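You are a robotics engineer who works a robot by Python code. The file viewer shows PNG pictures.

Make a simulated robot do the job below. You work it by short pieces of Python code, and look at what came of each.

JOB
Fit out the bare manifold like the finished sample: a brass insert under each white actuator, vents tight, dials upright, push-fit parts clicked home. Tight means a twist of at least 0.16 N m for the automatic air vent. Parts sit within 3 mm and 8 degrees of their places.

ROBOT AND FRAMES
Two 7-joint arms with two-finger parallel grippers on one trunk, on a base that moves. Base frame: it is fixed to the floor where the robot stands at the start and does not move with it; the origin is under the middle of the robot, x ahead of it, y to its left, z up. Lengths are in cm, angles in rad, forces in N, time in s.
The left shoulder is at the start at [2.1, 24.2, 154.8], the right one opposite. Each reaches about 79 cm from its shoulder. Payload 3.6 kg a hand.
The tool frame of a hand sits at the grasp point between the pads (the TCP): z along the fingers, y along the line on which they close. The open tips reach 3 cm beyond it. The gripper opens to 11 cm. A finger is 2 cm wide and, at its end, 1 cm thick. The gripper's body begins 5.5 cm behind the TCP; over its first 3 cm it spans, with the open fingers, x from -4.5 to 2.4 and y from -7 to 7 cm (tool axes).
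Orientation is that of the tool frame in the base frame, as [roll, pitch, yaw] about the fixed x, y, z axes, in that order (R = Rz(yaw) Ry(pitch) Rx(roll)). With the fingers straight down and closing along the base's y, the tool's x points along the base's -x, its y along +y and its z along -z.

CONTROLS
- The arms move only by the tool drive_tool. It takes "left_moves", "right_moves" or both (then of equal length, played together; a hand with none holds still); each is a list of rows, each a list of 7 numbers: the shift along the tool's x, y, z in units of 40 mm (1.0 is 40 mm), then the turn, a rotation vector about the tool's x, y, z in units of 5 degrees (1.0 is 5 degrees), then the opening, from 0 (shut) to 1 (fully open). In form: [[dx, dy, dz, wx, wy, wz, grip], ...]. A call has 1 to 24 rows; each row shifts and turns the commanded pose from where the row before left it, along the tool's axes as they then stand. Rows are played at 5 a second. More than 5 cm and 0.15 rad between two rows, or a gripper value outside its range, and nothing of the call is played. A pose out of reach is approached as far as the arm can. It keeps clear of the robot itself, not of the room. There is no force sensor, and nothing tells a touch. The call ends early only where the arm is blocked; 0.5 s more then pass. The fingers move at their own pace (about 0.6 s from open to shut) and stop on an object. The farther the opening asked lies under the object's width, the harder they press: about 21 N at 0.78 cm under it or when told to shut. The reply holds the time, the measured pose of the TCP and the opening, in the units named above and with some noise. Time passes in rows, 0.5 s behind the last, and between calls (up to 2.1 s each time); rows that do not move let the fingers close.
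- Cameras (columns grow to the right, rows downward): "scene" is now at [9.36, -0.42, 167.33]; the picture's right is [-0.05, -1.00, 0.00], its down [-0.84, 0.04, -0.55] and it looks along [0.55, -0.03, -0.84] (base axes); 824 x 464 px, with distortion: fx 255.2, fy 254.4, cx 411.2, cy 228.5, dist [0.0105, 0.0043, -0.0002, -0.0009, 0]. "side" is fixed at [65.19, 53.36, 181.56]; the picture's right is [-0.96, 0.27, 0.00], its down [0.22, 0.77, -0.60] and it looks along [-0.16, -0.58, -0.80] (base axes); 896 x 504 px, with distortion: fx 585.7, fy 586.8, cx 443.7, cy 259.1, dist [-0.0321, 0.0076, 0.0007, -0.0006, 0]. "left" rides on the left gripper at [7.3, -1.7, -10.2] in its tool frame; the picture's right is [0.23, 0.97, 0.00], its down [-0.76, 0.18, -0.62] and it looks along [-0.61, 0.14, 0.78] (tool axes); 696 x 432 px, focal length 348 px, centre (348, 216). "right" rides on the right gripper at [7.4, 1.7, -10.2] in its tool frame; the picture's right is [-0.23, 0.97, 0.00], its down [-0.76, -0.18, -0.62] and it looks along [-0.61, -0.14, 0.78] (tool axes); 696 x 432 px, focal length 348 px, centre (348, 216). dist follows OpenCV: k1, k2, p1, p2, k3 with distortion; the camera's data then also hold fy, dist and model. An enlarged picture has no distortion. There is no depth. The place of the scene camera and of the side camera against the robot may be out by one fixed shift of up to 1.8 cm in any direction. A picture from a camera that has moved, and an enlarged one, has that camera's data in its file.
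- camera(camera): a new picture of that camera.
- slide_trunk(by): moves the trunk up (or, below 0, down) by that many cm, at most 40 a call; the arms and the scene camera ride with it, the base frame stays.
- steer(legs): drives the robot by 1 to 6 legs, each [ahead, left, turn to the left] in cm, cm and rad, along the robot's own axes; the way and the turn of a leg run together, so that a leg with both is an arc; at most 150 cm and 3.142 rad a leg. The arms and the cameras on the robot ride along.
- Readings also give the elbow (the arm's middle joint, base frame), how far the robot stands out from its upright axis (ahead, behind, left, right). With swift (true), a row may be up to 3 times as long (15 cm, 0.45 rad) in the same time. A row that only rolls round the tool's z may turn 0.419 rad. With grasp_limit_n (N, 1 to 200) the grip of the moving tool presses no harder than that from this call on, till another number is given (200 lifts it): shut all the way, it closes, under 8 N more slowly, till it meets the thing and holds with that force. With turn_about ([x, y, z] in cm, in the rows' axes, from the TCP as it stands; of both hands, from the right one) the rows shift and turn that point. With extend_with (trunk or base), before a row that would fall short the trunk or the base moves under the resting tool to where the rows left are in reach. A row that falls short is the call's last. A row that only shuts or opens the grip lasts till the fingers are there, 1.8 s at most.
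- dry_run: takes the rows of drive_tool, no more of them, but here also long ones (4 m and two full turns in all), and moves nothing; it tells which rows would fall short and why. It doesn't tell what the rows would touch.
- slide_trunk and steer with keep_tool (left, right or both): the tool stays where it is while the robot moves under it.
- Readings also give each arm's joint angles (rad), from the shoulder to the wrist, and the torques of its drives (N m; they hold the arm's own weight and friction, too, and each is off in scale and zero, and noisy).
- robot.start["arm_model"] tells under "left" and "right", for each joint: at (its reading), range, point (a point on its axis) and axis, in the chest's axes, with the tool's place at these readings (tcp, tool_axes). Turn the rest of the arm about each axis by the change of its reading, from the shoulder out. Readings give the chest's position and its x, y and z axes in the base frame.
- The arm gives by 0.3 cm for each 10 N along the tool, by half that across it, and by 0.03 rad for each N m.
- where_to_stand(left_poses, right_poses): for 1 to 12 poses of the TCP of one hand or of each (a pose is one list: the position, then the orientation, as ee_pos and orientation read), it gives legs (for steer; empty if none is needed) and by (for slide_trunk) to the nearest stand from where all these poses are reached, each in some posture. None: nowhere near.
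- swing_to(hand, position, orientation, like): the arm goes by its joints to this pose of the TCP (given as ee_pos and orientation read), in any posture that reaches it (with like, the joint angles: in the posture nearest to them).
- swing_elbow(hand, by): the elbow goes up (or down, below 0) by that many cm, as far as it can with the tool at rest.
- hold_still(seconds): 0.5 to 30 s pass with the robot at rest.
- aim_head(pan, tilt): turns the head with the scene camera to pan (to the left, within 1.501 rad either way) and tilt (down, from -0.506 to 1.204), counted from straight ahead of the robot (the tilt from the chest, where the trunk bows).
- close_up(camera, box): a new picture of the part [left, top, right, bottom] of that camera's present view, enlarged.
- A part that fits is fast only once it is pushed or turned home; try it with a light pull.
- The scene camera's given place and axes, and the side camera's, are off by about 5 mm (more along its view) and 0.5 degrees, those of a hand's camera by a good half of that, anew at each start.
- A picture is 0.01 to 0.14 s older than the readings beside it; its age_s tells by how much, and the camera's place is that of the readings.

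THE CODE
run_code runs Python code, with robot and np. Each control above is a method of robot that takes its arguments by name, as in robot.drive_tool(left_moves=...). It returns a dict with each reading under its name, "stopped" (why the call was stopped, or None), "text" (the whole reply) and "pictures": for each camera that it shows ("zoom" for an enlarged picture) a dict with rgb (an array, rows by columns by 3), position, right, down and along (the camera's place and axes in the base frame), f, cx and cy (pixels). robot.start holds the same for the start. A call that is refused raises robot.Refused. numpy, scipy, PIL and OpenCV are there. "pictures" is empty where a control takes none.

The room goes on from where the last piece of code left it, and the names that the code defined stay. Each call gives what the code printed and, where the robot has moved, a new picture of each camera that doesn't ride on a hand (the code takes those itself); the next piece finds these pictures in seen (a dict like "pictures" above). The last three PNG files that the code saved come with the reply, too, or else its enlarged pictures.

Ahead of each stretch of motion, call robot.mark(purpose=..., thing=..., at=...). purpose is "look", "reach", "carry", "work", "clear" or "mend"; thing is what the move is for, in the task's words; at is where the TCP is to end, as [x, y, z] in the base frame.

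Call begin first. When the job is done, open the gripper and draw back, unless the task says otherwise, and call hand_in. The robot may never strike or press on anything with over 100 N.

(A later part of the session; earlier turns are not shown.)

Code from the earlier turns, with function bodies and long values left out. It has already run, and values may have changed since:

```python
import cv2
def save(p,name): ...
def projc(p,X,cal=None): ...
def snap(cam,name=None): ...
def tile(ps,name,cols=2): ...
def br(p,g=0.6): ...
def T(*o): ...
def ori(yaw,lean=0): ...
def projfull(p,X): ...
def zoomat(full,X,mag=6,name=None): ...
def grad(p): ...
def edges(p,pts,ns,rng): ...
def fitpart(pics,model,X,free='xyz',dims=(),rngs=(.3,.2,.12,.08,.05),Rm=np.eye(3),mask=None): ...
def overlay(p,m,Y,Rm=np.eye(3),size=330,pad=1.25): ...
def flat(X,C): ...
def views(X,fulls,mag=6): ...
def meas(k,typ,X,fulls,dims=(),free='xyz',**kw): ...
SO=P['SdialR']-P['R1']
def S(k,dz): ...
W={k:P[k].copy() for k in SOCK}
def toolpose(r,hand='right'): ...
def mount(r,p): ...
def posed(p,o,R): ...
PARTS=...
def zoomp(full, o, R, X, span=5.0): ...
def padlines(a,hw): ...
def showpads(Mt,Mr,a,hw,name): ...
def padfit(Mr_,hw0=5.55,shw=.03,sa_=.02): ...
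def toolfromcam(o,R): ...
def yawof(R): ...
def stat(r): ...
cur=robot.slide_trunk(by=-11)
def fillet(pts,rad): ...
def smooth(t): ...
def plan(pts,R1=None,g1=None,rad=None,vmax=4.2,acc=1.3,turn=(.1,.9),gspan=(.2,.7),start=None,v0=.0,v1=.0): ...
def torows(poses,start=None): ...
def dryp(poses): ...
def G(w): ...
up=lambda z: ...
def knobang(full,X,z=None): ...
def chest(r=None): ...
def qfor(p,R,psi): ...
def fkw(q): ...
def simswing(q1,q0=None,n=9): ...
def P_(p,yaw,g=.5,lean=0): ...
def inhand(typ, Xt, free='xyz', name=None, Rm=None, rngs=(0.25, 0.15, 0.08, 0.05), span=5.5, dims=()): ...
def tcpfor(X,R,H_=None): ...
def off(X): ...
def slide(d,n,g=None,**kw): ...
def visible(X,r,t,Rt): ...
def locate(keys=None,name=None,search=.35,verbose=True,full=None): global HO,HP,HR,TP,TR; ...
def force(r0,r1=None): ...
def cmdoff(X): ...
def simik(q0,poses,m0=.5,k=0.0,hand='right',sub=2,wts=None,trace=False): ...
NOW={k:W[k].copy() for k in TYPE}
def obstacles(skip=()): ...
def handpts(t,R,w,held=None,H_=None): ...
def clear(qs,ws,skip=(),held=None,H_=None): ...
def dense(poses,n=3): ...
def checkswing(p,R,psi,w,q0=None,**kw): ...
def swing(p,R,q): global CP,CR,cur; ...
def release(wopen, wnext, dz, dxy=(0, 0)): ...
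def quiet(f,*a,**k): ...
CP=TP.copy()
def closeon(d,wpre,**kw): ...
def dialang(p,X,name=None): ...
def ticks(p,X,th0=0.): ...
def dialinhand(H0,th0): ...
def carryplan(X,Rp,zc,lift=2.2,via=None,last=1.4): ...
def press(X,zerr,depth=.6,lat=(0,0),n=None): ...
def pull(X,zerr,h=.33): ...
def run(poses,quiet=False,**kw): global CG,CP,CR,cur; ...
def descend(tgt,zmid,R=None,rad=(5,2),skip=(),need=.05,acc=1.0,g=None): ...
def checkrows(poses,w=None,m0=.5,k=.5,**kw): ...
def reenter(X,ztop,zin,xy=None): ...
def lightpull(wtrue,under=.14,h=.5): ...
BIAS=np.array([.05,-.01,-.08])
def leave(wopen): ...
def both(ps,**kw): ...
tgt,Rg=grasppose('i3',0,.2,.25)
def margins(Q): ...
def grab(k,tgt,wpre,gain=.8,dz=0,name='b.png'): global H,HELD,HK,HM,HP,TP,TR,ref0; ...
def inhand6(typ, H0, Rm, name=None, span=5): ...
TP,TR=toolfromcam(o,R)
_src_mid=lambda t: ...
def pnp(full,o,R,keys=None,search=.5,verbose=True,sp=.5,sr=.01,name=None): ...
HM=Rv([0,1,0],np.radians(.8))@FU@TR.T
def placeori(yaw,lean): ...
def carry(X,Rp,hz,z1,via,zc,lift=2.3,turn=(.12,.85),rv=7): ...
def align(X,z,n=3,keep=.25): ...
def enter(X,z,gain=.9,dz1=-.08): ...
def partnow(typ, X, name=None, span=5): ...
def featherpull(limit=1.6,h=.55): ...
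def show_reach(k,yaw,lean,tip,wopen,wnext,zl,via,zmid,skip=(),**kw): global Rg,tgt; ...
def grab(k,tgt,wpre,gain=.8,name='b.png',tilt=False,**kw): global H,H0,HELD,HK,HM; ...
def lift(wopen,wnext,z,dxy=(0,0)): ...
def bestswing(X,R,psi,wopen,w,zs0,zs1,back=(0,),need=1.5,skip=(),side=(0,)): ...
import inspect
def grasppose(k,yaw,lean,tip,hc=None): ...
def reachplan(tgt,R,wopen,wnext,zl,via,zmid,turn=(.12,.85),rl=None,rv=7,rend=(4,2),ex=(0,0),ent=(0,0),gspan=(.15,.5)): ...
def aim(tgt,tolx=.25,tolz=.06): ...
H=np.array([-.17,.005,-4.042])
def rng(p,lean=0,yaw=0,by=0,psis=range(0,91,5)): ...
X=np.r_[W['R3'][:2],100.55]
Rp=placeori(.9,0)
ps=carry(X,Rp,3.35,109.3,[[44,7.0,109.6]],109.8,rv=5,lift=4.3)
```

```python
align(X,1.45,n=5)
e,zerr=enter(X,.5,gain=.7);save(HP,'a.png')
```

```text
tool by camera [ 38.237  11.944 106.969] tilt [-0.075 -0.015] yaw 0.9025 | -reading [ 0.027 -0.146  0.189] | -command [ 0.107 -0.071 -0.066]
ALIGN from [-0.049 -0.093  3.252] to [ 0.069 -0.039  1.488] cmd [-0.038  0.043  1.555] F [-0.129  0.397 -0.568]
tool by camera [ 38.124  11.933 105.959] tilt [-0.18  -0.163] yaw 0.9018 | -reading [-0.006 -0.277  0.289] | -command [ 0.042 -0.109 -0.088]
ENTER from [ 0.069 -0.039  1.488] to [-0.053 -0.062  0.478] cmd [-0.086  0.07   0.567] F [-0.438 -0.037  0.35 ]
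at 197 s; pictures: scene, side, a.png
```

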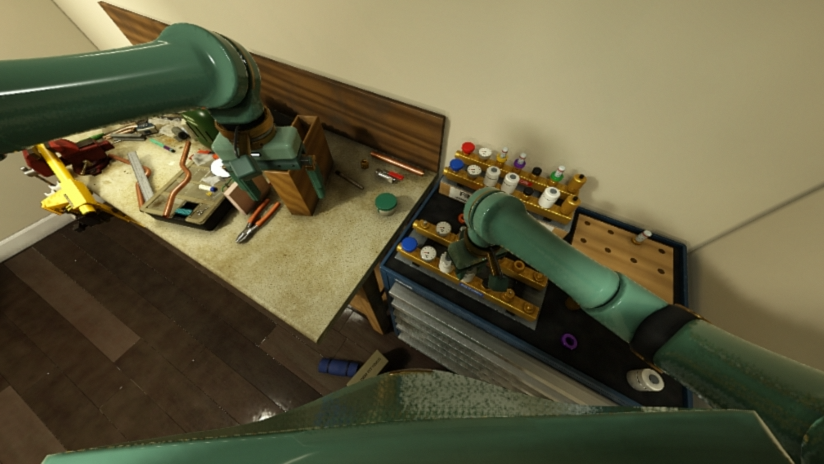

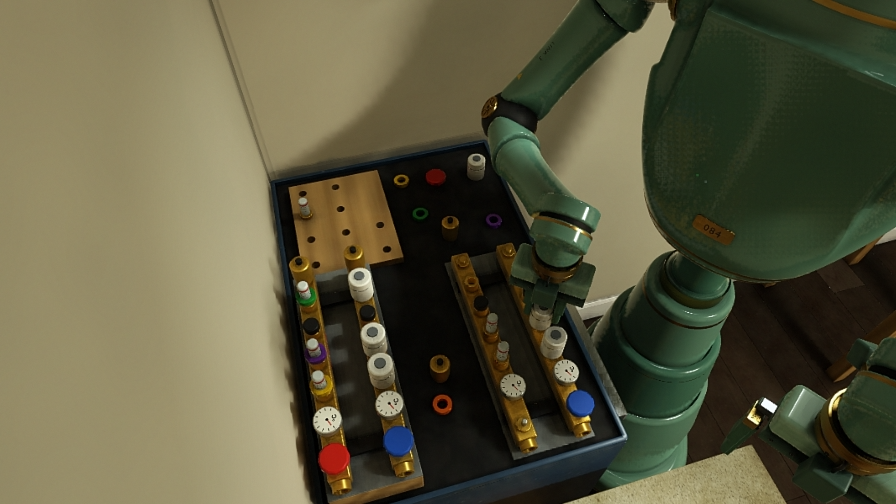

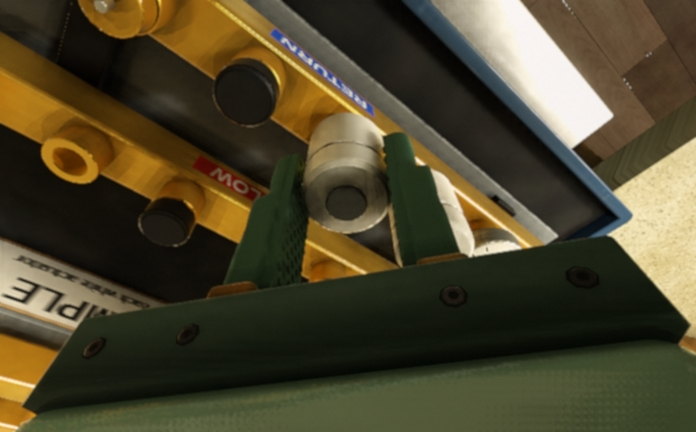

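```python
robot.mark(purpose='work',thing='white actuator',at=[float(a) for a in tcpfor(X,Rp)])
press(X,zerr,depth=.85,lat=(.04,0))
partnow('act',X,'a.png',span=7)
featherpull(2.0)
partnow('act',X,'b.png',span=7)
```

```text
tool by camera [ 38.106  11.961 105.603] tilt [0.075 0.16 ] yaw 0.9012 | -reading [-0.094 -0.099  0.203] | -command [-0.016 -0.082  0.907]
PRESS off [-0.049 -0.007  0.124] F [  2.034   4.669 -24.892] w 3.37
PART above seat 0.058 [0.43]
tool by camera [ 38.126  11.969 105.941] tilt [0.047 0.101] yaw 0.9009 | -reading [-0.084 -0.191  0.231] | -command [ 0.004 -0.073 -0.212]
FEATHER PULL hand rose 0.338 w 3.46 F [0.619 0.139 3.461]
PART above seat 0.026 [0.53]
at 200 s; pictures: scene, side, a.png, b.png
```

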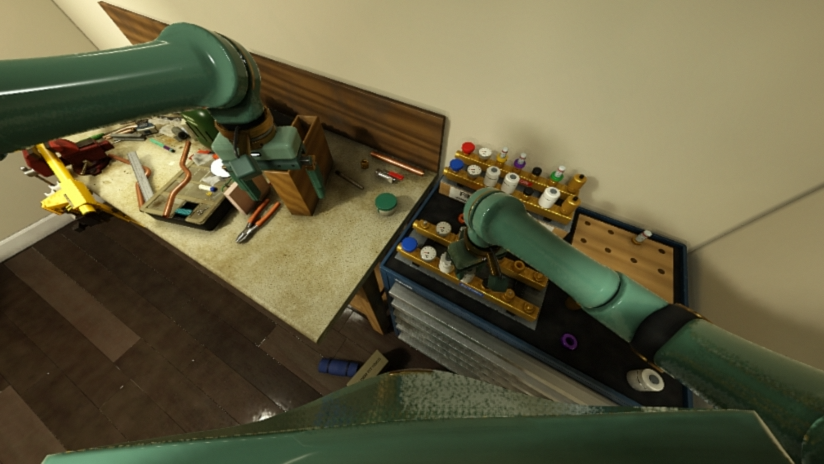

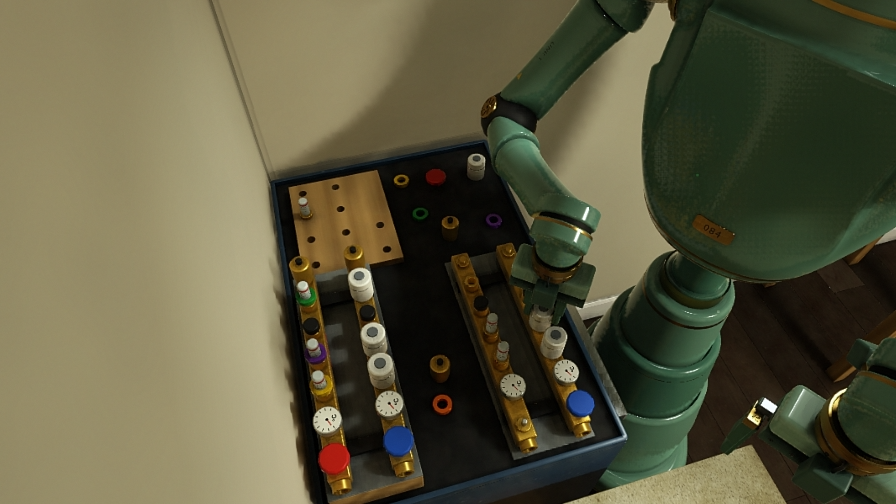

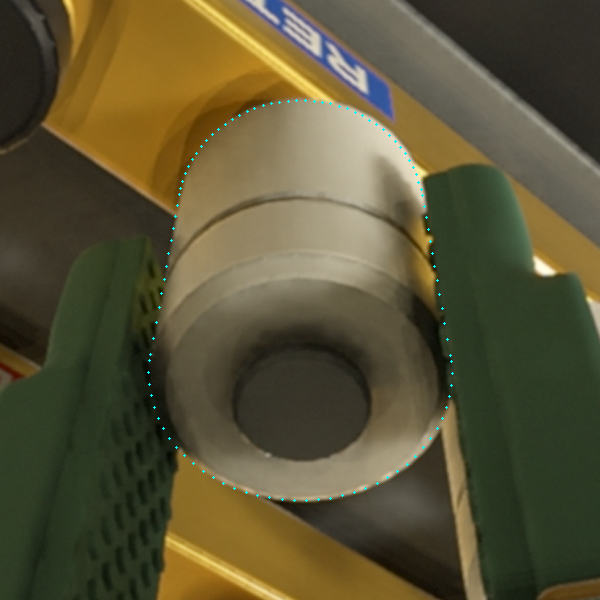

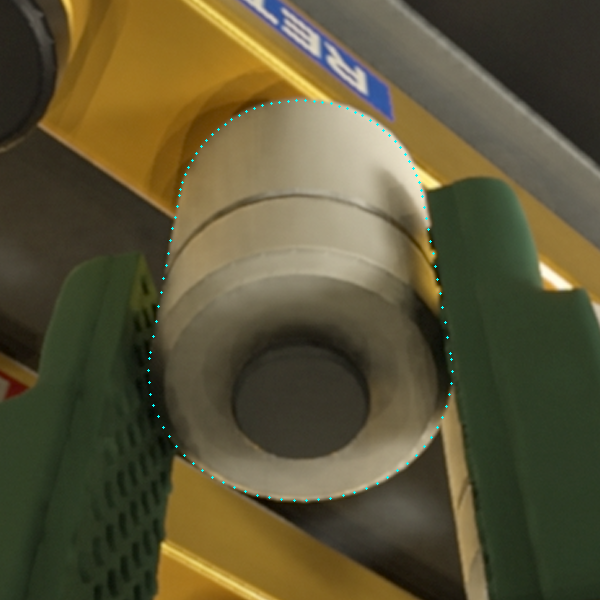

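```python
NOW['actA']=X.copy();PARTS['aR3']=(X+up(.03),'act');HELD=None
sd=snap('side');sc=snap('scene')
zs=[zoomat(sd,W['ventA']+up(2),6),zoomat(sd,W['ventB']+up(2),6),zoomat(sc,W['F6']+SO+up(2),6),zoomat(sc,W['ventB']+up(2),6)]
def crop(z,X,r=3.5):
    u,v=projc(z,X)[0];k=r*z['f']/np.linalg.norm(X-np.array(z['position']));return cv2.resize(cv2.getRectSubPix(z['rgb'],(int(2*k),int(2*k)),(float(u),float(v))),(450,450),interpolation=cv2.INTER_CUBIC)
tile([br(crop(z,X_)) if 0 else crop(z,X_) for z,X_ in zip(zs,[W['ventA']+up(2),W['ventB']+up(2),W['F6']+SO+up(2),W['ventB']+up(2)])],'a.png',4)
for nm,p in(('ventA',W['ventA']+up(4.5)),('F6',W['F6']+up(5.5))):
    for psi in(35,42,48): print(nm,psi,qfor(p,ori(0),psi))
```

```text
ventA 35 (array([ 0.682,  0.254, -0.597,  1.112,  1.168, -1.942,  1.581]), np.float64(0.6553855466787097), array([ 37.617,  -8.096, 121.474]))
ventA 42 (array([ 0.721,  0.303, -0.713,  1.112,  1.244, -1.89 ,  1.611]), np.float64(0.7045628530372685), array([ 38.737,  -8.855, 122.376]))
ventA 48 (array([ 0.76 ,  0.342, -0.815,  1.112,  1.306, -1.839,  1.631]), np.float64(0.7429375235170017), array([ 39.679,  -9.389, 123.255]))
F6 35 (array([ 0.084,  0.516, -0.15 ,  2.013,  1.576, -2.536,  1.937]), np.float64(0.32613967157913093), array([ 28.719, -24.082, 116.94 ]))
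F6 42 (array([ 0.106,  0.613, -0.233,  2.013,  1.573, -2.412,  1.937]), np.float64(0.4499501904831318), array([ 30.364, -25.885, 118.5  ]))
F6 48 (array([ 0.135,  0.695, -0.311,  2.013,  1.571, -2.307,  1.936]), np.float64(0.5001962815114398), array([ 31.808, -27.216, 120.018]))
at 200 s; pictures: a.png
```

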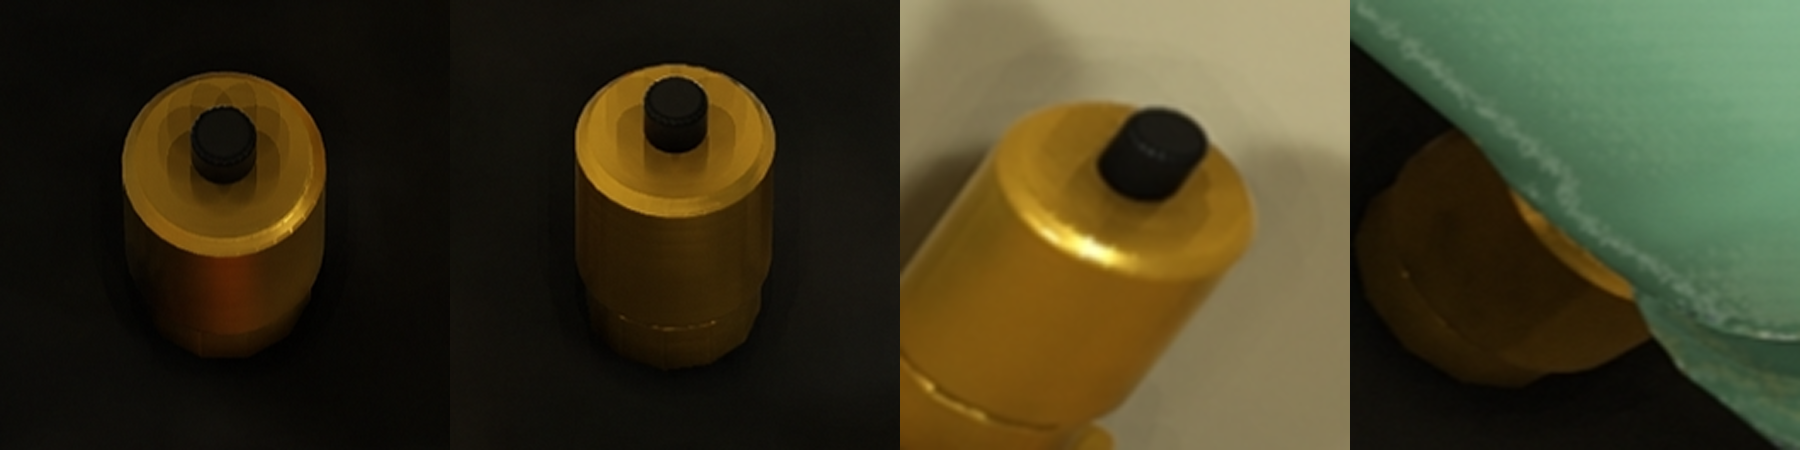

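```python
for yaw in(1.3,1.5,1.7):
    ps=show_reach('ventA',yaw,0,1.45,4.4,4.5,111.0,[[50.5,13.8,111.2]],108.5,rend=(3,3.5),rv=4,rl=(2,4),turn=(.2,.75),gspan=(.25,.6))
print(np.array([p[0] for p in ps]))
```

```text
psi [42, 45, 47, 41, 33, 33, 34] q end [ 0.677  0.249 -0.586  1.115  1.162 -1.949  0.281] elbow [ 37.492  -8.042 121.372] min elbow y -16.1 min margin 0.37
  clearance [('actA', (0.35, 6, 15)), ('i2', (1.07, 3, 15)), ('sbar', (1.2, 38, 16)), ('actB', (1.28, 6, 25)), ('mat', (1.53, 38, 25))]
dry 13 every row is in reach
  psi [42, 45, 47, 41, 33, 32, 33] q end [ 0.673  0.243 -0.572  1.115  1.152 -1.955  0.077] elbow [ 37.349  -7.934 121.27 ] min elbow y -16.1 min margin 0.35
  clearance [('actA', (0.35, 6, 15)), ('i2', (1.07, 3, 15)), ('SR2', (1.26, 38, 18)), ('actB', (1.28, 6, 25)), ('sbar', (1.43, 38, 16))]
dry 13 every row is in reach
  psi [42, 45, 47, 43, 37, 32, 32, 33] q end [ 0.672  0.241 -0.568  1.115  1.149 -1.957 -0.124] elbow [ 37.309  -7.902 121.242] min elbow y -16.1 min margin 0.34
  clearance [('actA', (0.35, 6, 15)), ('i2', (1.07, 3, 15)), ('SR3', (1.23, 44, 21)), ('actB', (1.28, 6, 25)), ('sbar', (1.34, 44, 19))]
dry 15 every row is in reach
[[ 38.122  12.042 106.153]
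 [ 38.122  12.042 106.77 ]
 [ 38.122  12.042 108.521]
 [ 38.616  12.113 110.17 ]
 [ 40.768  12.418 110.975]
 [ 43.598  12.82  111.088]
 [ 45.905  13.148 111.126]
 [ 48.029  13.449 111.107]
 [ 50.133  13.747 110.848]
 [ 52.327  14.056 110.187]
 [ 54.488  14.359 108.652]
 [ 55.521  14.504 105.897]
 [ 55.567  14.51  103.003]
 [ 55.567  14.51  101.247]
 [ 55.567  14.51  100.63 ]]
at 200 s; pictures: scene, side
```

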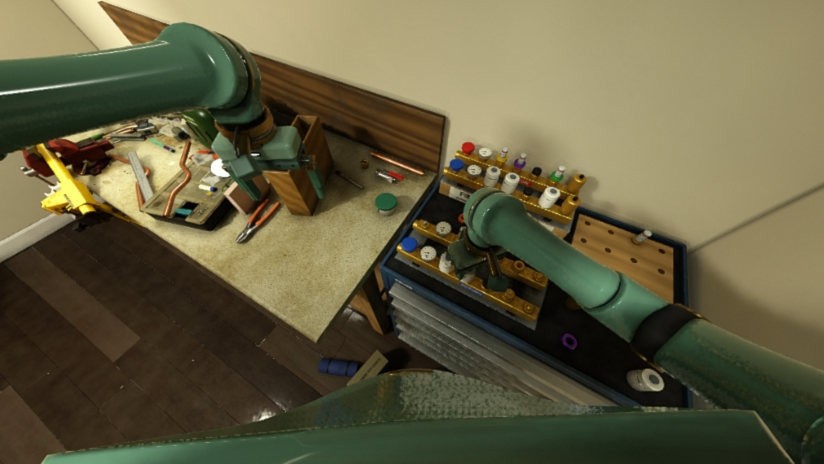

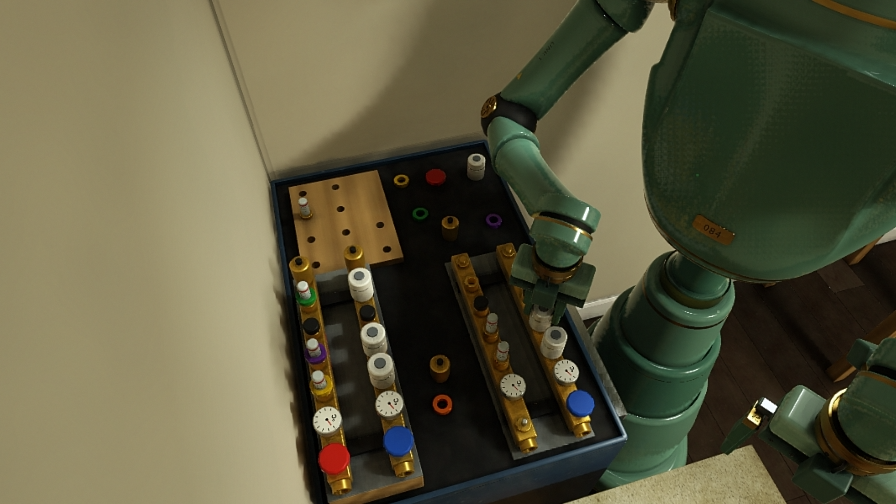

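```python
ps=show_reach('ventA',1.55,0,1.45,4.4,4.5,111.0,[[50.5,13.8,111.2]],108.5,rend=(3,3.5),rv=4,rl=(2,4),turn=(.2,.75),gspan=(.25,.6))
robot.mark(purpose='reach',thing='automatic air vent',at=[float(a) for a in tgt])
run(ps,grasp_limit_n=200)
locate(full='a.png',name='b.png');print('err',TP-tgt)
```

```text
psi [42, 45, 47, 42, 35, 32, 33] q end [ 0.673  0.243 -0.573  1.115  1.153 -1.955  0.028] elbow [ 37.365  -7.945 121.281] min elbow y -16.1 min margin 0.35
  clearance [('actA', (0.35, 6, 15)), ('i2', (1.07, 3, 15)), ('actB', (1.28, 6, 25)), ('SR2', (1.31, 41, 18)), ('SR3', (1.39, 41, 21))]
dry 14 every row is in reach
t 203.6 pos [55.69, 14.81, 100.35] ori [3.136, 0.0, -1.596] w 4.45 elbow [38.45, -8.5, 122.0] psi 40 
  q [0.71, 0.284, -0.674, 1.1, 1.222, -1.904, 0.049] tau [15.12, 1.42, 4.19, 5.23, 0.08, 0.14, 0.05] chest [2.12, 5.67, 143.72] stopped None
pnp ['orange', 'ventA'] rms 0.25 sd [0.032 0.051 0.067]
tool by camera [ 55.698  14.553 100.518] tilt [-0.26   0.127] yaw 1.5462 | -reading [ 0.008 -0.257  0.168] | -command [ 0.131  0.043 -0.112]
err [ 0.081  0.053 -0.032]
at 204 s; pictures: scene, side, b.png, a.png
```

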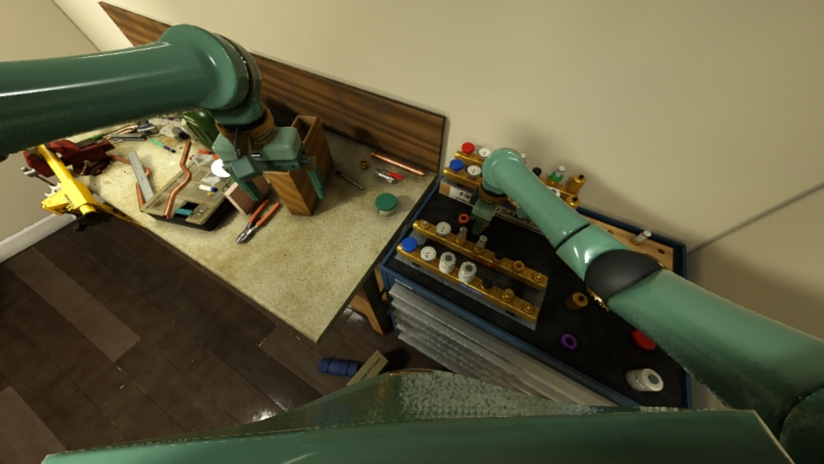

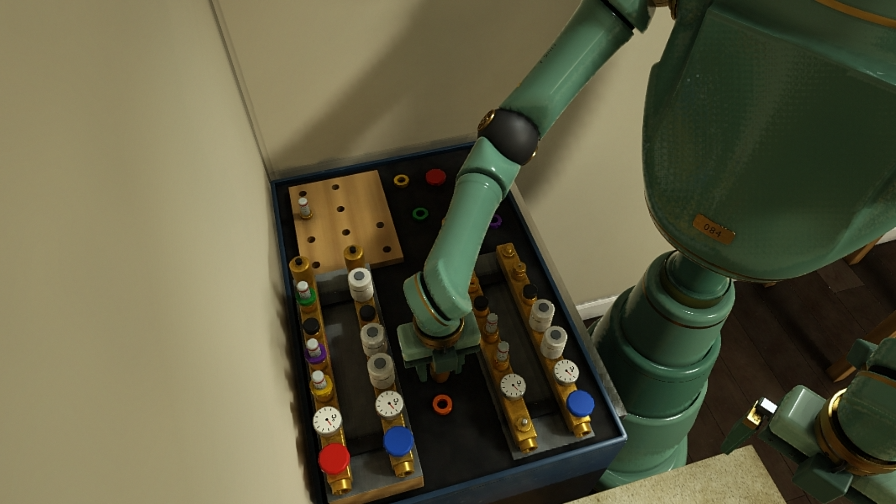

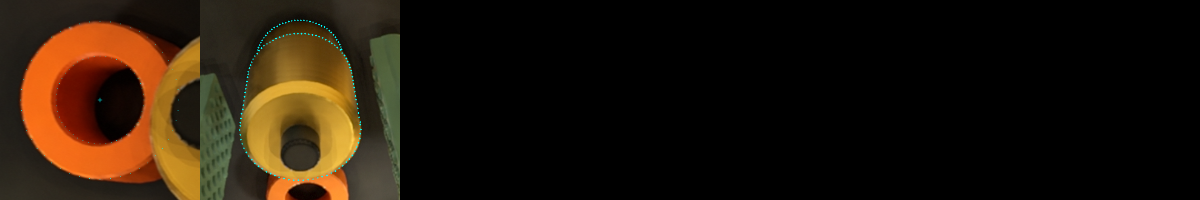

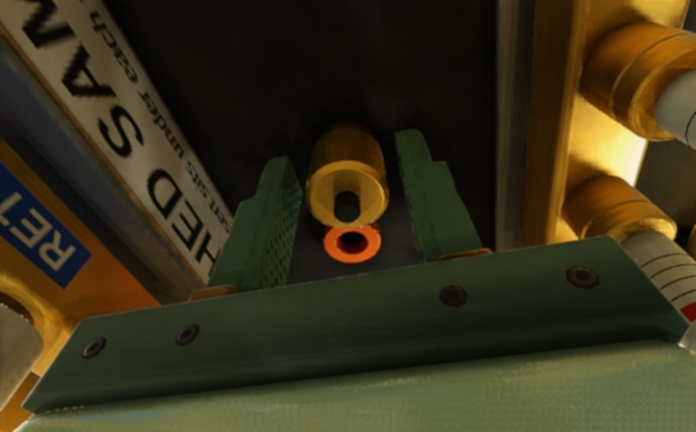

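```python
grab('ventA',np.r_[tgt[:2],TP[2]],4.2)
H6,R6_=inhand6('vent',H,HM,'c.png',span=7)
src=inspect.getsource(plan).replace('def plan(','def plany(').replace('v0=.0,v1=.0):','v0=.0,v1=.0,dyaw=0.,step=.142):').replace("rv=Rot.from_matrix(R0.T@R1).as_rotvec();ang=np.linalg.norm(rv)","rv=Rot.from_matrix(R0.T@Rv([0,0,1],-dyaw)@R1).as_rotvec();ang=abs(dyaw)+np.linalg.norm(rv)").replace("R0@Rot.from_rotvec(rv*fr(u/L)).as_matrix()","Rv([0,0,1],dyaw*fr(u/L))@R0@Rot.from_rotvec(rv*fr(u/L)).as_matrix()").replace('.135/','step/').replace("fr=lambda u:.6*np.clip((u-turn[0])/(turn[1]-turn[0]),0,1)+.4*smooth((u-turn[0])/(turn[1]-turn[0]))","fr=lambda u:.8*np.clip((u-turn[0])/(turn[1]-turn[0]),0,1)+.2*smooth((u-turn[0])/(turn[1]-turn[0]))")
exec(src)
X=W['F6'].copy();YAW=4.72;Rp=ori(YAW,0);hov=tcpfor(X+up(1.6),Rp)-BIAS
ps=plany([[CP[0]-.3,CP[1],106.5],[52.5,3,108.3],[hov[0],hov[1],108.3],hov],Rp,0.,rad=[(3,4),6,(4,1.3)],turn=(.15,.95),dyaw=YAW-1.55)
Q=checkrows(ps,w=3.1,m0=0,k=0,skip=['ventA'],held=(1.56,0),H_=H);dryp(ps)
print(np.c_[np.array([p[0] for p in ps]),Q[:,6],np.linalg.norm(np.array(torows(ps))[:,3:6],axis=1)*np.radians(5)])
```

```text
pnp ['orange'] rms 0.06 sd [0.037 0.073 0.079]
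tool by camera [ 55.674  14.508 100.49 ] tilt [-0.033  0.181] yaw 1.5470 | -reading [-0.006 -0.242  0.17 ] | -command [ 0.172  0.041 -0.14 ]
w 3.03 moved [-0.024 -0.045 -0.028] asked [-0.065 -0.043  0.   ] expected [-0.024  0.054 -4.39 ] F [-1.489 -0.639  0.245]
in hand (upright tool frame) [-0.008 -0.003 -4.39 ] [0.53] 
in hand [ 0.012  0.004 -4.293] tilt deg [-2.197 -0.379] sd [0.01  0.009 0.028 0.313 0.232] inl 0.91
  psi [39, 39, 41, 43, 45, 47, 49, 50, 51, 53, 54, 56, 57, 57] q end [ 0.214  0.831 -0.454  2.027  1.597 -2.159 -2.761] elbow [ 34.326 -28.964 122.893] min elbow y -29.0 min margin 0.24
  clearance [('mat', (0.24, 0, 51)), ('F6', (1.12, 80, 51)), ('wallR', (1.14, 80, 59)), ('SR2', (1.37, 0, 18)), ('SR3', (1.44, 0, 21))]
dry 27 every row is in reach
[[ 55.468  14.468 101.302   0.081   0.   ]
 [ 55.371  14.468 103.187   0.143   0.   ]
 [ 55.253  14.284 104.694   0.166   0.032]
 [ 55.091  13.779 105.609   0.068   0.139]
 [ 54.891  13.049 106.259  -0.037   0.139]
 [ 54.682  12.223 106.684  -0.149   0.139]
 [ 54.474  11.372 106.954  -0.269   0.139]
 [ 54.272  10.522 107.119  -0.394   0.139]
 [ 54.076   9.688 107.25   -0.522   0.139]
 [ 53.883   8.871 107.378  -0.651   0.139]
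 [ 53.686   8.068 107.503  -0.782   0.139]
 [ 53.469   7.279 107.62   -0.913   0.139]
 [ 53.23    6.501 107.731  -1.045   0.139]
 [ 52.966   5.735 107.834  -1.177   0.139]
 [ 52.675   4.978 107.93   -1.31    0.139]
 [ 52.353   4.23  108.017  -1.443   0.139]
 [ 51.996   3.491 108.096  -1.576   0.139]
 [ 51.599   2.762 108.164  -1.709   0.139]
 [ 51.157   2.044 108.221  -1.842   0.139]
 [ 50.664   1.341 108.264  -1.974   0.139]
 [ 50.111   0.655 108.291  -2.107   0.139]
 [ 49.491  -0.008 108.3    -2.238   0.139]
 [ 48.826  -0.673 108.283  -2.371   0.139]
 [ 48.132  -1.367 108.21   -2.506   0.139]
 [ 47.408  -2.09  108.02   -2.647   0.139]
 [ 46.684  -2.815 107.418  -2.74    0.077]
 [ 46.595  -2.903 106.77   -2.761   0.   ]]
at 204 s; pictures: scene, side, a.png, b.png, c.png
```

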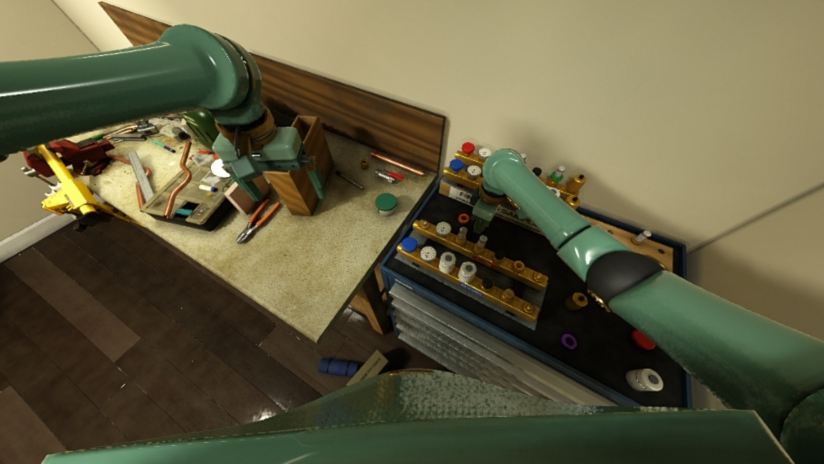

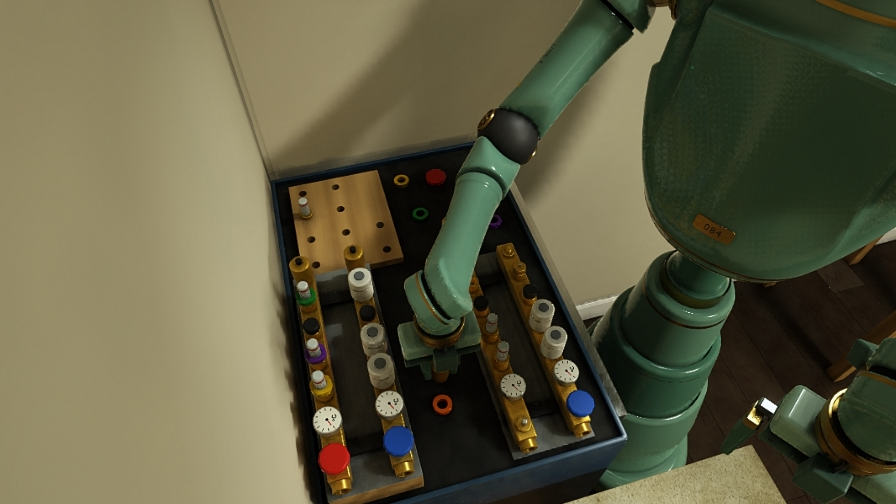

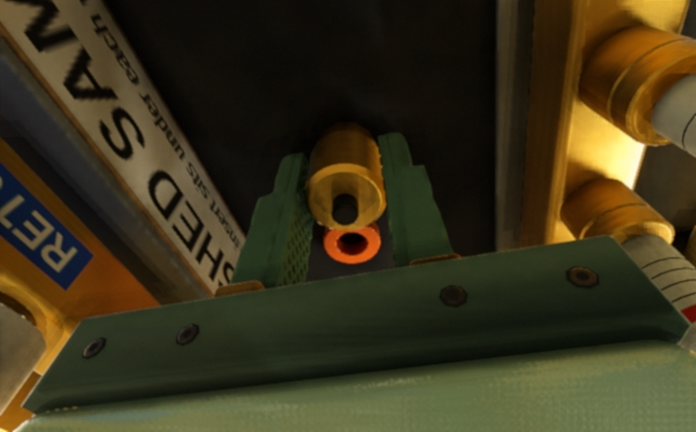

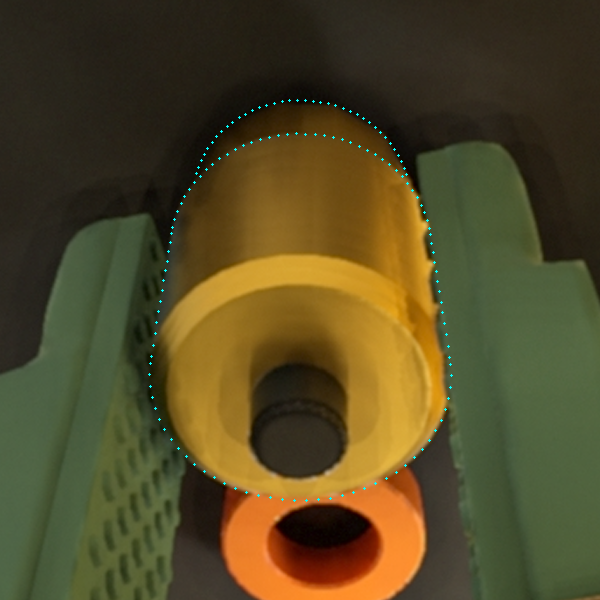

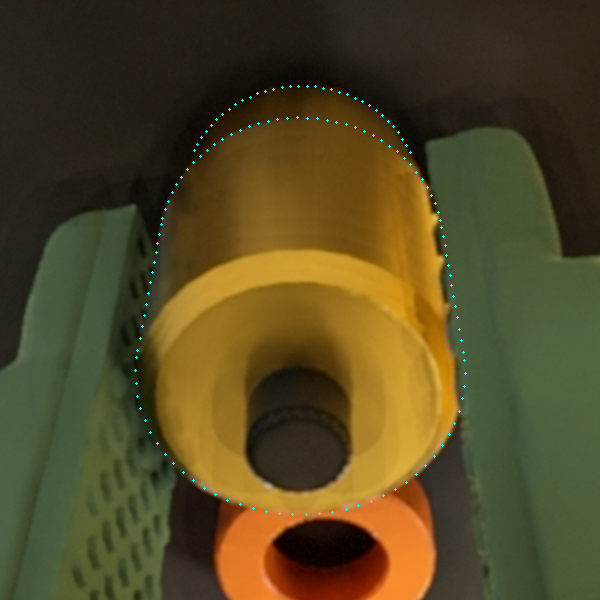

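```python
for z0,dxy in((105,(-.5,-.5)),(106.5,(-.8,-1.5))):
  lp=plan([CP+up((z0-CP[2])*.6),np.r_[CP[:2]+dxy,z0]],None,0.,rad=[2]);ql=simik(cur['right_joint angles'],lp,0,0)[-1]
  for dz in(1.6,2.2,3):
    for psi in(40,45):
        p=tcpfor(X+up(dz),Rp)-BIAS;print(z0,dz,psi);checkswing(p,Rp,psi,3.1,ql,skip=['ventA'],held=(1.56,0),H_=H)
```

```text
105 1.6 40
  swing q [ 0.106  0.59  -0.203  2.028  1.615 -2.486 -2.747] margin 0.25 elbow [ 30.07  -25.377 118.039] lowest 104.3 highest 106.8 max tilt 3
  clearance [('F5', (-0.75, 29, 55)), ('barF', (-0.01, 23, 55)), ('F6', (0.06, 37, 57)), ('cap2', (0.29, 24, 1)), ('F4', (0.35, 24, 1))]
105 1.6 45
  swing q [ 0.126  0.66  -0.265  2.028  1.608 -2.393 -2.753] margin 0.25 elbow [ 31.252 -26.572 119.266] lowest 104.3 highest 106.8 max tilt 3
  clearance [('F5', (-0.4, 32, 54)), ('F6', (-0.01, 37, 56)), ('barF', (0.09, 25, 55)), ('cap2', (0.81, 24, 1)), ('F4', (0.82, 24, 1))]
105 2.2 40
  swing q [ 0.114  0.594 -0.2    2.04   1.653 -2.521 -2.712] margin 0.29 elbow [ 30.296 -25.37  118.154] lowest 104.6 highest 107.4 max tilt 4
  clearance [('F5', (-0.46, 28, 55)), ('cap2', (0.27, 24, 1)), ('barF', (0.31, 22, 55)), ('F6', (0.45, 36, 57)), ('F4', (0.66, 24, 1))]
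105 2.2 45
  swing q [ 0.134  0.664 -0.262  2.04   1.641 -2.423 -2.723] margin 0.28 elbow [ 31.466 -26.576 119.397] lowest 104.5 highest 107.4 max tilt 3
  clearance [('F5', (-0.37, 29, 55)), ('F6', (0.39, 36, 56)), ('barF', (0.42, 24, 55)), ('cap2', (0.8, 24, 1)), ('F4', (0.96, 24, 1))]
105 3 40
  swing q [ 0.125  0.6   -0.196  2.056  1.707 -2.571 -2.663] margin 0.29 elbow [ 30.608 -25.352 118.314] lowest 104.8 highest 108.2 max tilt 4
  clearance [('F5', (-0.06, 27, 55)), ('cap2', (0.24, 24, 1)), ('barF', (0.74, 21, 55)), ('F4', (1.1, 22, 54)), ('F6', (1.12, 35, 57))]
105 3 45
  swing q [ 0.145  0.67  -0.257  2.056  1.688 -2.465 -2.682] margin 0.32 elbow [ 31.762 -26.574 119.577] lowest 104.7 highest 108.2 max tilt 3
  clearance [('F5', (0.03, 28, 55)), ('cap2', (0.8, 24, 1)), ('barF', (0.88, 23, 55)), ('F6', (1.05, 35, 56)), ('F4', (1.33, 24, 1))]
106.5 1.6 40
  swing q [ 0.106  0.59  -0.203  2.028  1.615 -2.486 -2.747] margin 0.25 elbow [ 30.07  -25.377 118.039] lowest 105.4 highest 106.8 max tilt 3
  clearance [('F5', (-0.44, 28, 55)), ('F6', (0.15, 37, 57)), ('cap2', (0.48, 24, 1)), ('barF', (0.74, 22, 55)), ('F4', (1.01, 23, 1))]
106.5 1.6 45
  swing q [ 0.126  0.66  -0.265  2.028  1.608 -2.393 -2.753] margin 0.25 elbow [ 31.252 -26.572 119.266] lowest 105.3 highest 106.8 max tilt 2
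  clearance [('F5', (-0.29, 28, 55)), ('F6', (0.05, 36, 56)), ('barF', (0.72, 23, 55)), ('cap2', (0.96, 24, 1)), ('F4', (1.24, 23, 1))]
106.5 2.2 40
  swing q [ 0.114  0.594 -0.2    2.04   1.653 -2.521 -2.712] margin 0.29 elbow [ 30.296 -25.37  118.154] lowest 105.7 highest 107.4 max tilt 3
  clearance [('F5', (-0.05, 27, 55)), ('cap2', (0.48, 24, 1)), ('F6', (0.61, 36, 57)), ('barF', (1.09, 21, 55)), ('F4', (1.31, 21, 54))]
106.5 2.2 45
  swing q [ 0.134  0.664 -0.262  2.04   1.641 -2.423 -2.723] margin 0.28 elbow [ 31.466 -26.576 119.397] lowest 105.6 highest 107.4 max tilt 2
  clearance [('F5', (-0.11, 27, 55)), ('F6', (0.56, 36, 56)), ('cap2', (0.96, 24, 1)), ('barF', (1.09, 23, 55)), ('F4', (1.51, 23, 1))]
106.5 3 40
  swing q [ 0.125  0.6   -0.196  2.056  1.707 -2.571 -2.663] margin 0.29 elbow [ 30.608 -25.352 118.314] lowest 106.0 highest 108.2 max tilt 3
  clearance [('F5', (0.46, 26, 55)), ('cap2', (0.72, 23, 1)), ('F4', (1.28, 21, 54)), ('F6', (1.28, 35, 57)), ('barF', (1.53, 20, 55))]
106.5 3 45
  swing q [ 0.145  0.67  -0.257  2.056  1.688 -2.465 -2.682] margin 0.32 elbow [ 31.762 -26.574 119.577] lowest 105.9 highest 108.2 max tilt 3
  clearance [('F5', (0.44, 26, 55)), ('cap2', (1.07, 23, 1)), ('F6', (1.21, 35, 56)), ('barF', (1.57, 22, 55)), ('F4', (1.78, 21, 54))]
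at 204 s; pictures: none, as the robot has not moved
```

```python
for z0,dxy in((108,(-.5,-1)),(109,(-.5,-2))):
  lp=plan([CP+up((z0-CP[2])*.7),np.r_[CP[:2]+dxy,z0]],None,0.,rad=[2]);ql=simik(cur['right_joint angles'],lp,0,0)[-1]
  for dz in(3,3.8):
    for psi in(43,):
        p=tcpfor(X+up(dz),ori(4.8))-BIAS;print(z0,dz,psi);checkswing(p,ori(4.8),psi,3.1,ql,skip=['ventA'],held=(1.56,0),H_=H)
```

```text
108 3 43
  swing q [ 0.136  0.642 -0.232  2.056  1.695 -2.506 -2.755] margin 0.25 elbow [ 31.299 -26.101 119.058] lowest 106.7 highest 108.2 max tilt 3
  clearance [('F5', (0.87, 27, 55)), ('cap2', (1.29, 24, 1)), ('F6', (1.38, 35, 56)), ('F4', (1.83, 22, 54)), ('barF', (2.12, 23, 55))]
108 3.8 43
  swing q [ 0.148  0.648 -0.227  2.071  1.747 -2.553 -2.707] margin 0.29 elbow [ 31.615 -26.082 119.238] lowest 107.1 highest 109.0 max tilt 3
  clearance [('F5', (1.43, 26, 55)), ('cap2', (1.68, 22, 54)), ('F4', (2.05, 22, 54)), ('F6', (2.07, 35, 56)), ('barF', (2.61, 22, 55))]
109 3 43
  swing q [ 0.136  0.642 -0.232  2.056  1.695 -2.506 -2.755] margin 0.25 elbow [ 31.299 -26.101 119.058] lowest 107.3 highest 109.0 max tilt 2
  clearance [('F5', (1.26, 26, 55)), ('F6', (1.5, 35, 56)), ('cap2', (1.79, 23, 1)), ('F4', (2.26, 21, 54)), ('barF', (2.62, 24, 55))]
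109 3.8 43
  swing q [ 0.148  0.648 -0.227  2.071  1.747 -2.553 -2.707] margin 0.29 elbow [ 31.615 -26.082 119.238] lowest 107.8 highest 109.0 max tilt 3
  clearance [('F5', (1.82, 26, 55)), ('cap2', (1.94, 21, 54)), ('F6', (2.21, 35, 56)), ('F4', (2.53, 21, 54)), ('barF', (3.13, 23, 55))]
at 204 s; pictures: none, as the robot has not moved
```

```python
YAW=4.74;Rp=ori(YAW);p=tcpfor(X+up(3.4),Rp)-BIAS
lp=plan([CP+up((109-CP[2])*.7),np.r_[CP[:2]+(-.5,-2),109]],None,0.,rad=[2]);ql=simik(cur['right_joint angles'],lp,0,0)[-1]
q,c=checkswing(p,Rp,43,3.1,ql,skip=['ventA'],held=(1.56,0),H_=H)
robot.mark(purpose='carry',thing='automatic air vent',at=[float(a) for a in tcpfor(X+up(1),Rp)])
run(lp);swing(p,Rp,q)
locate(full='a.png',name='b.png');ref0=cur;print(off(X))
```

```text
swing q [ 0.142  0.645 -0.23   2.063  1.72  -2.529 -2.672] margin 0.33 elbow [ 31.455 -26.093 119.147] lowest 107.5 highest 109.0 max tilt 2
  clearance [('F5', (1.54, 26, 55)), ('F6', (1.85, 35, 56)), ('cap2', (1.9, 21, 54)), ('F4', (2.39, 21, 54)), ('barF', (2.88, 23, 55))]
t 206.2 pos [55.01, 12.68, 108.85] ori [3.138, 0.002, -1.593] w 3.03 elbow [39.79, -11.58, 123.12] psi 41 
  q [0.714, 0.401, -0.623, 1.433, 1.534, -2.297, 0.372] tau [15.86, 2.29, 5.23, 4.89, 0.19, 0.07, -0.02] chest [2.13, 5.67, 143.72] stopped None
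t 209.8 pos [46.66, -2.69, 108.36] ori [-3.139, 0.002, 1.598] w 3.03 elbow [32.67, -27.16, 120.39] psi 48 
  q [0.162, 0.71, -0.291, 2.063, 1.7, -2.428, -2.691] tau [9.03, 5.94, 5.45, 4.74, 0.09, 0.12, 0.04] chest [2.13, 5.65, 143.67] stopped None
pnp ['F5', 'h_i1', 'h_cap1', 'R6', 'insR5'] rms 0.73 sd [0.026 0.027 0.026]
tool by camera [ 46.625  -2.849 108.516] tilt [-0.18  -0.152] yaw -1.5449 | -reading [-0.035 -0.159  0.156] | -command [ 0.03   0.055 -0.054]
[-0.034  0.053  3.426]
at 210 s; pictures: scene, side, b.png, a.png
```

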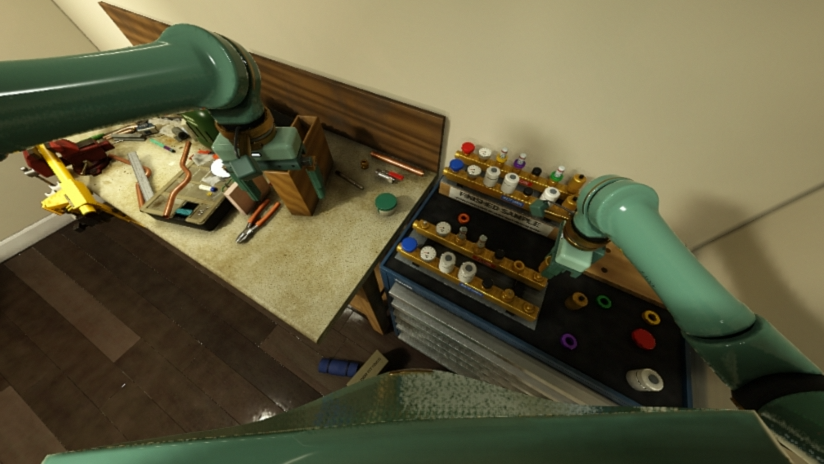

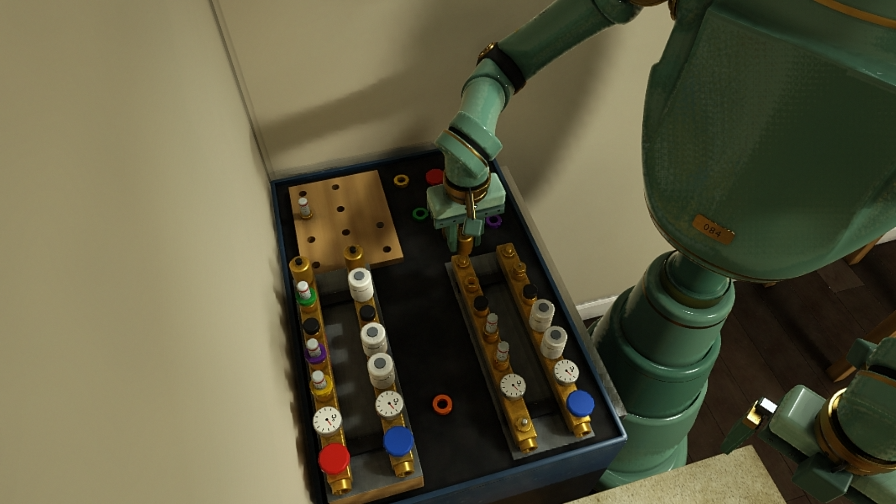

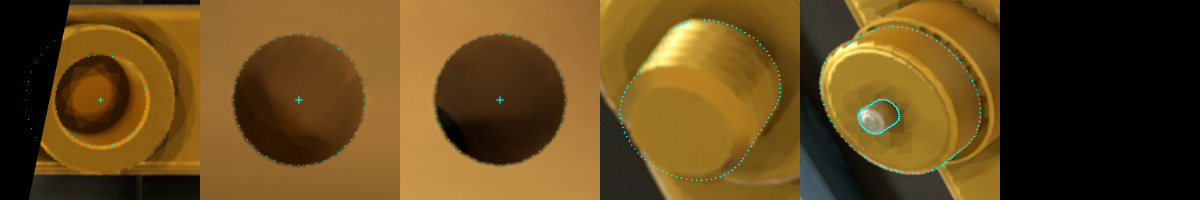

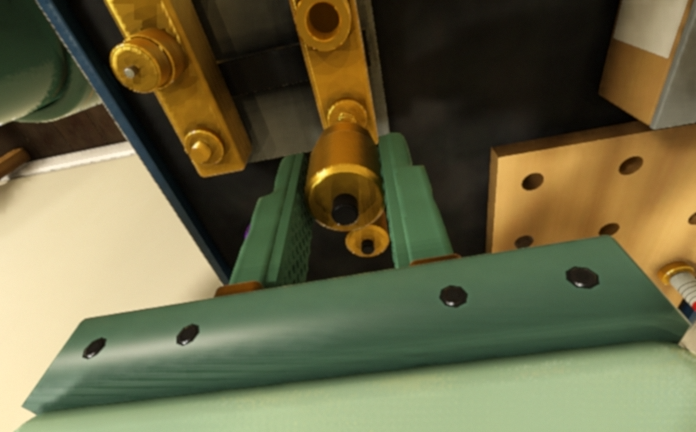

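```python
sd=snap('side');sc=snap('scene');ovs=[];Xv=X+off(X)
meas('v','vent',Xv,[sd],free='xy',rngs=(.2,.12,.06));meas('s','stud',X,[sd],free='xy',rngs=(.15,.1,.06))
z=zoomat(sd,X+up(3),6);ovs.append(crop(z,X+up(3),4));z=zoomat(sc,X+up(3),6);ovs.append(crop(z,X+up(3),4))
tile([cv2.resize(o,(450,450)) for o in ovs],'a.png',4);print(Xv)
inhand('vent',H,'xy','b.png',Rm=HM,span=7)
r=robot.camera(camera='right');print(r.keys());print(r['text'][:600])
```

```text
v [ 46.599  -2.895 104.126] [[1.56, 1.2, 4.15, 0.2], [1.38, 0.0, 1.2, 0.05]] [0.53]
s [ 46.617  -2.956 100.7  ] [[0.49, 0.0, 1.0, 0.1]] [0.5]
[ 46.608  -2.852 104.126]
in hand (upright tool frame) [-0.005 -0.007 -4.39 ] [0.56] 
dict_keys(['stopped', 'text', 'taken', 'pictures'])
taken
at 210 s; pictures: a.png, b.png
```

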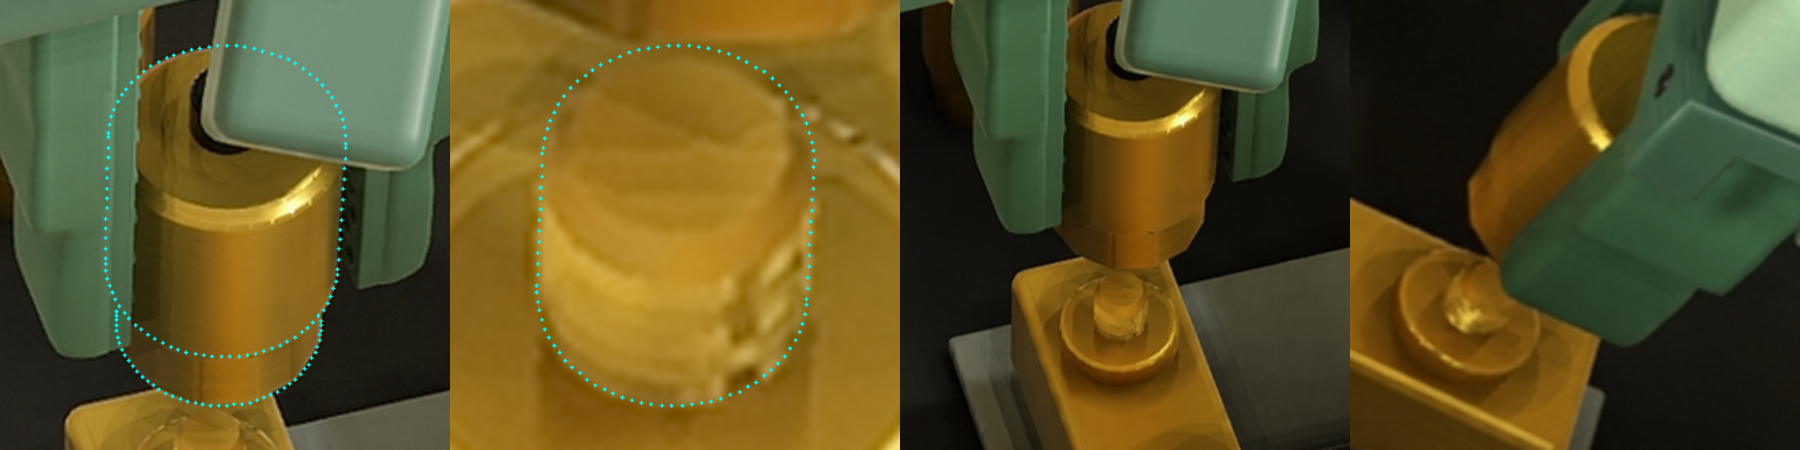

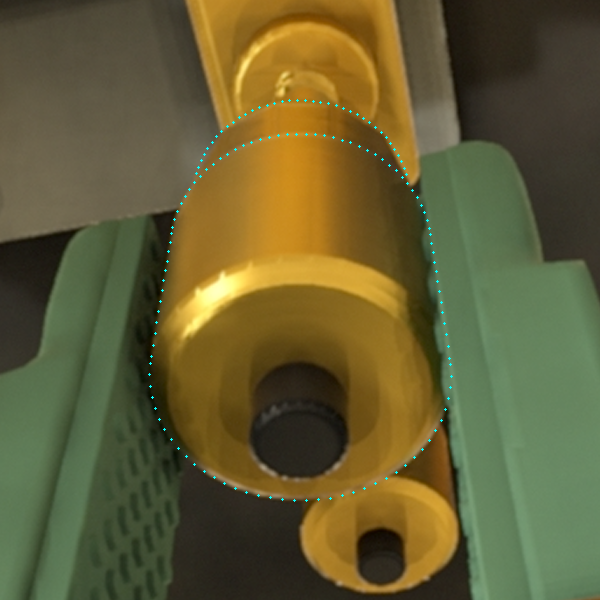

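```python
PARTS.pop('F6')
align(X,1.22,n=5);ref0=cur;stat(cur)
e,zerr=enter(X,.65,gain=.8);save(HP,'a.png');stat(cur)
```

```text
tool by camera [ 46.578  -2.975 106.261] tilt [-0.168 -0.201] yaw -1.5458 | -reading [ 0.078 -0.185  0.201] | -command [-0.036 -0.067 -0.122]
ALIGN from [-0.034  0.053  3.426] to [-0.08  -0.077  1.171] cmd [-0.031  0.005  1.293] F [-0.996 -0.336  0.331]
t 211.3 pos [46.5, -2.79, 106.06] ori [-3.139, 0.002, 1.596] w 3.03 elbow [31.46, -26.57, 119.13] psi 45 
  q [0.115, 0.66, -0.269, 2.019, 1.583, -2.367, -2.794] tau [8.1, 5.74, 5.44, 5.05, 0.16, 0.17, -0.03] chest [2.12, 5.65, 143.67] stopped None
tool by camera [ 46.702  -2.853 105.871] tilt [-0.212 -0.12 ] yaw -1.5460 | -reading [-0.138 -0.163  0.241] | -command [ 0.023 -0.007  0.009]
ENTER from [-0.08  -0.077  1.171] to [0.04  0.051 0.781] cmd [0.033 0.067 0.772] F [0.277 0.321 0.375]
t 212.4 pos [46.84, -2.69, 105.63] ori [-3.139, 0.002, 1.596] w 3.03 elbow [30.87, -26.01, 118.89] psi 44 
  q [0.112, 0.634, -0.255, 2.005, 1.564, -2.375, -2.812] tau [9.21, 5.74, 5.14, 4.95, 0.22, 0.13, -0.03] chest [2.01, 5.66, 143.92] stopped None
at 212 s; pictures: scene, side, a.png
```

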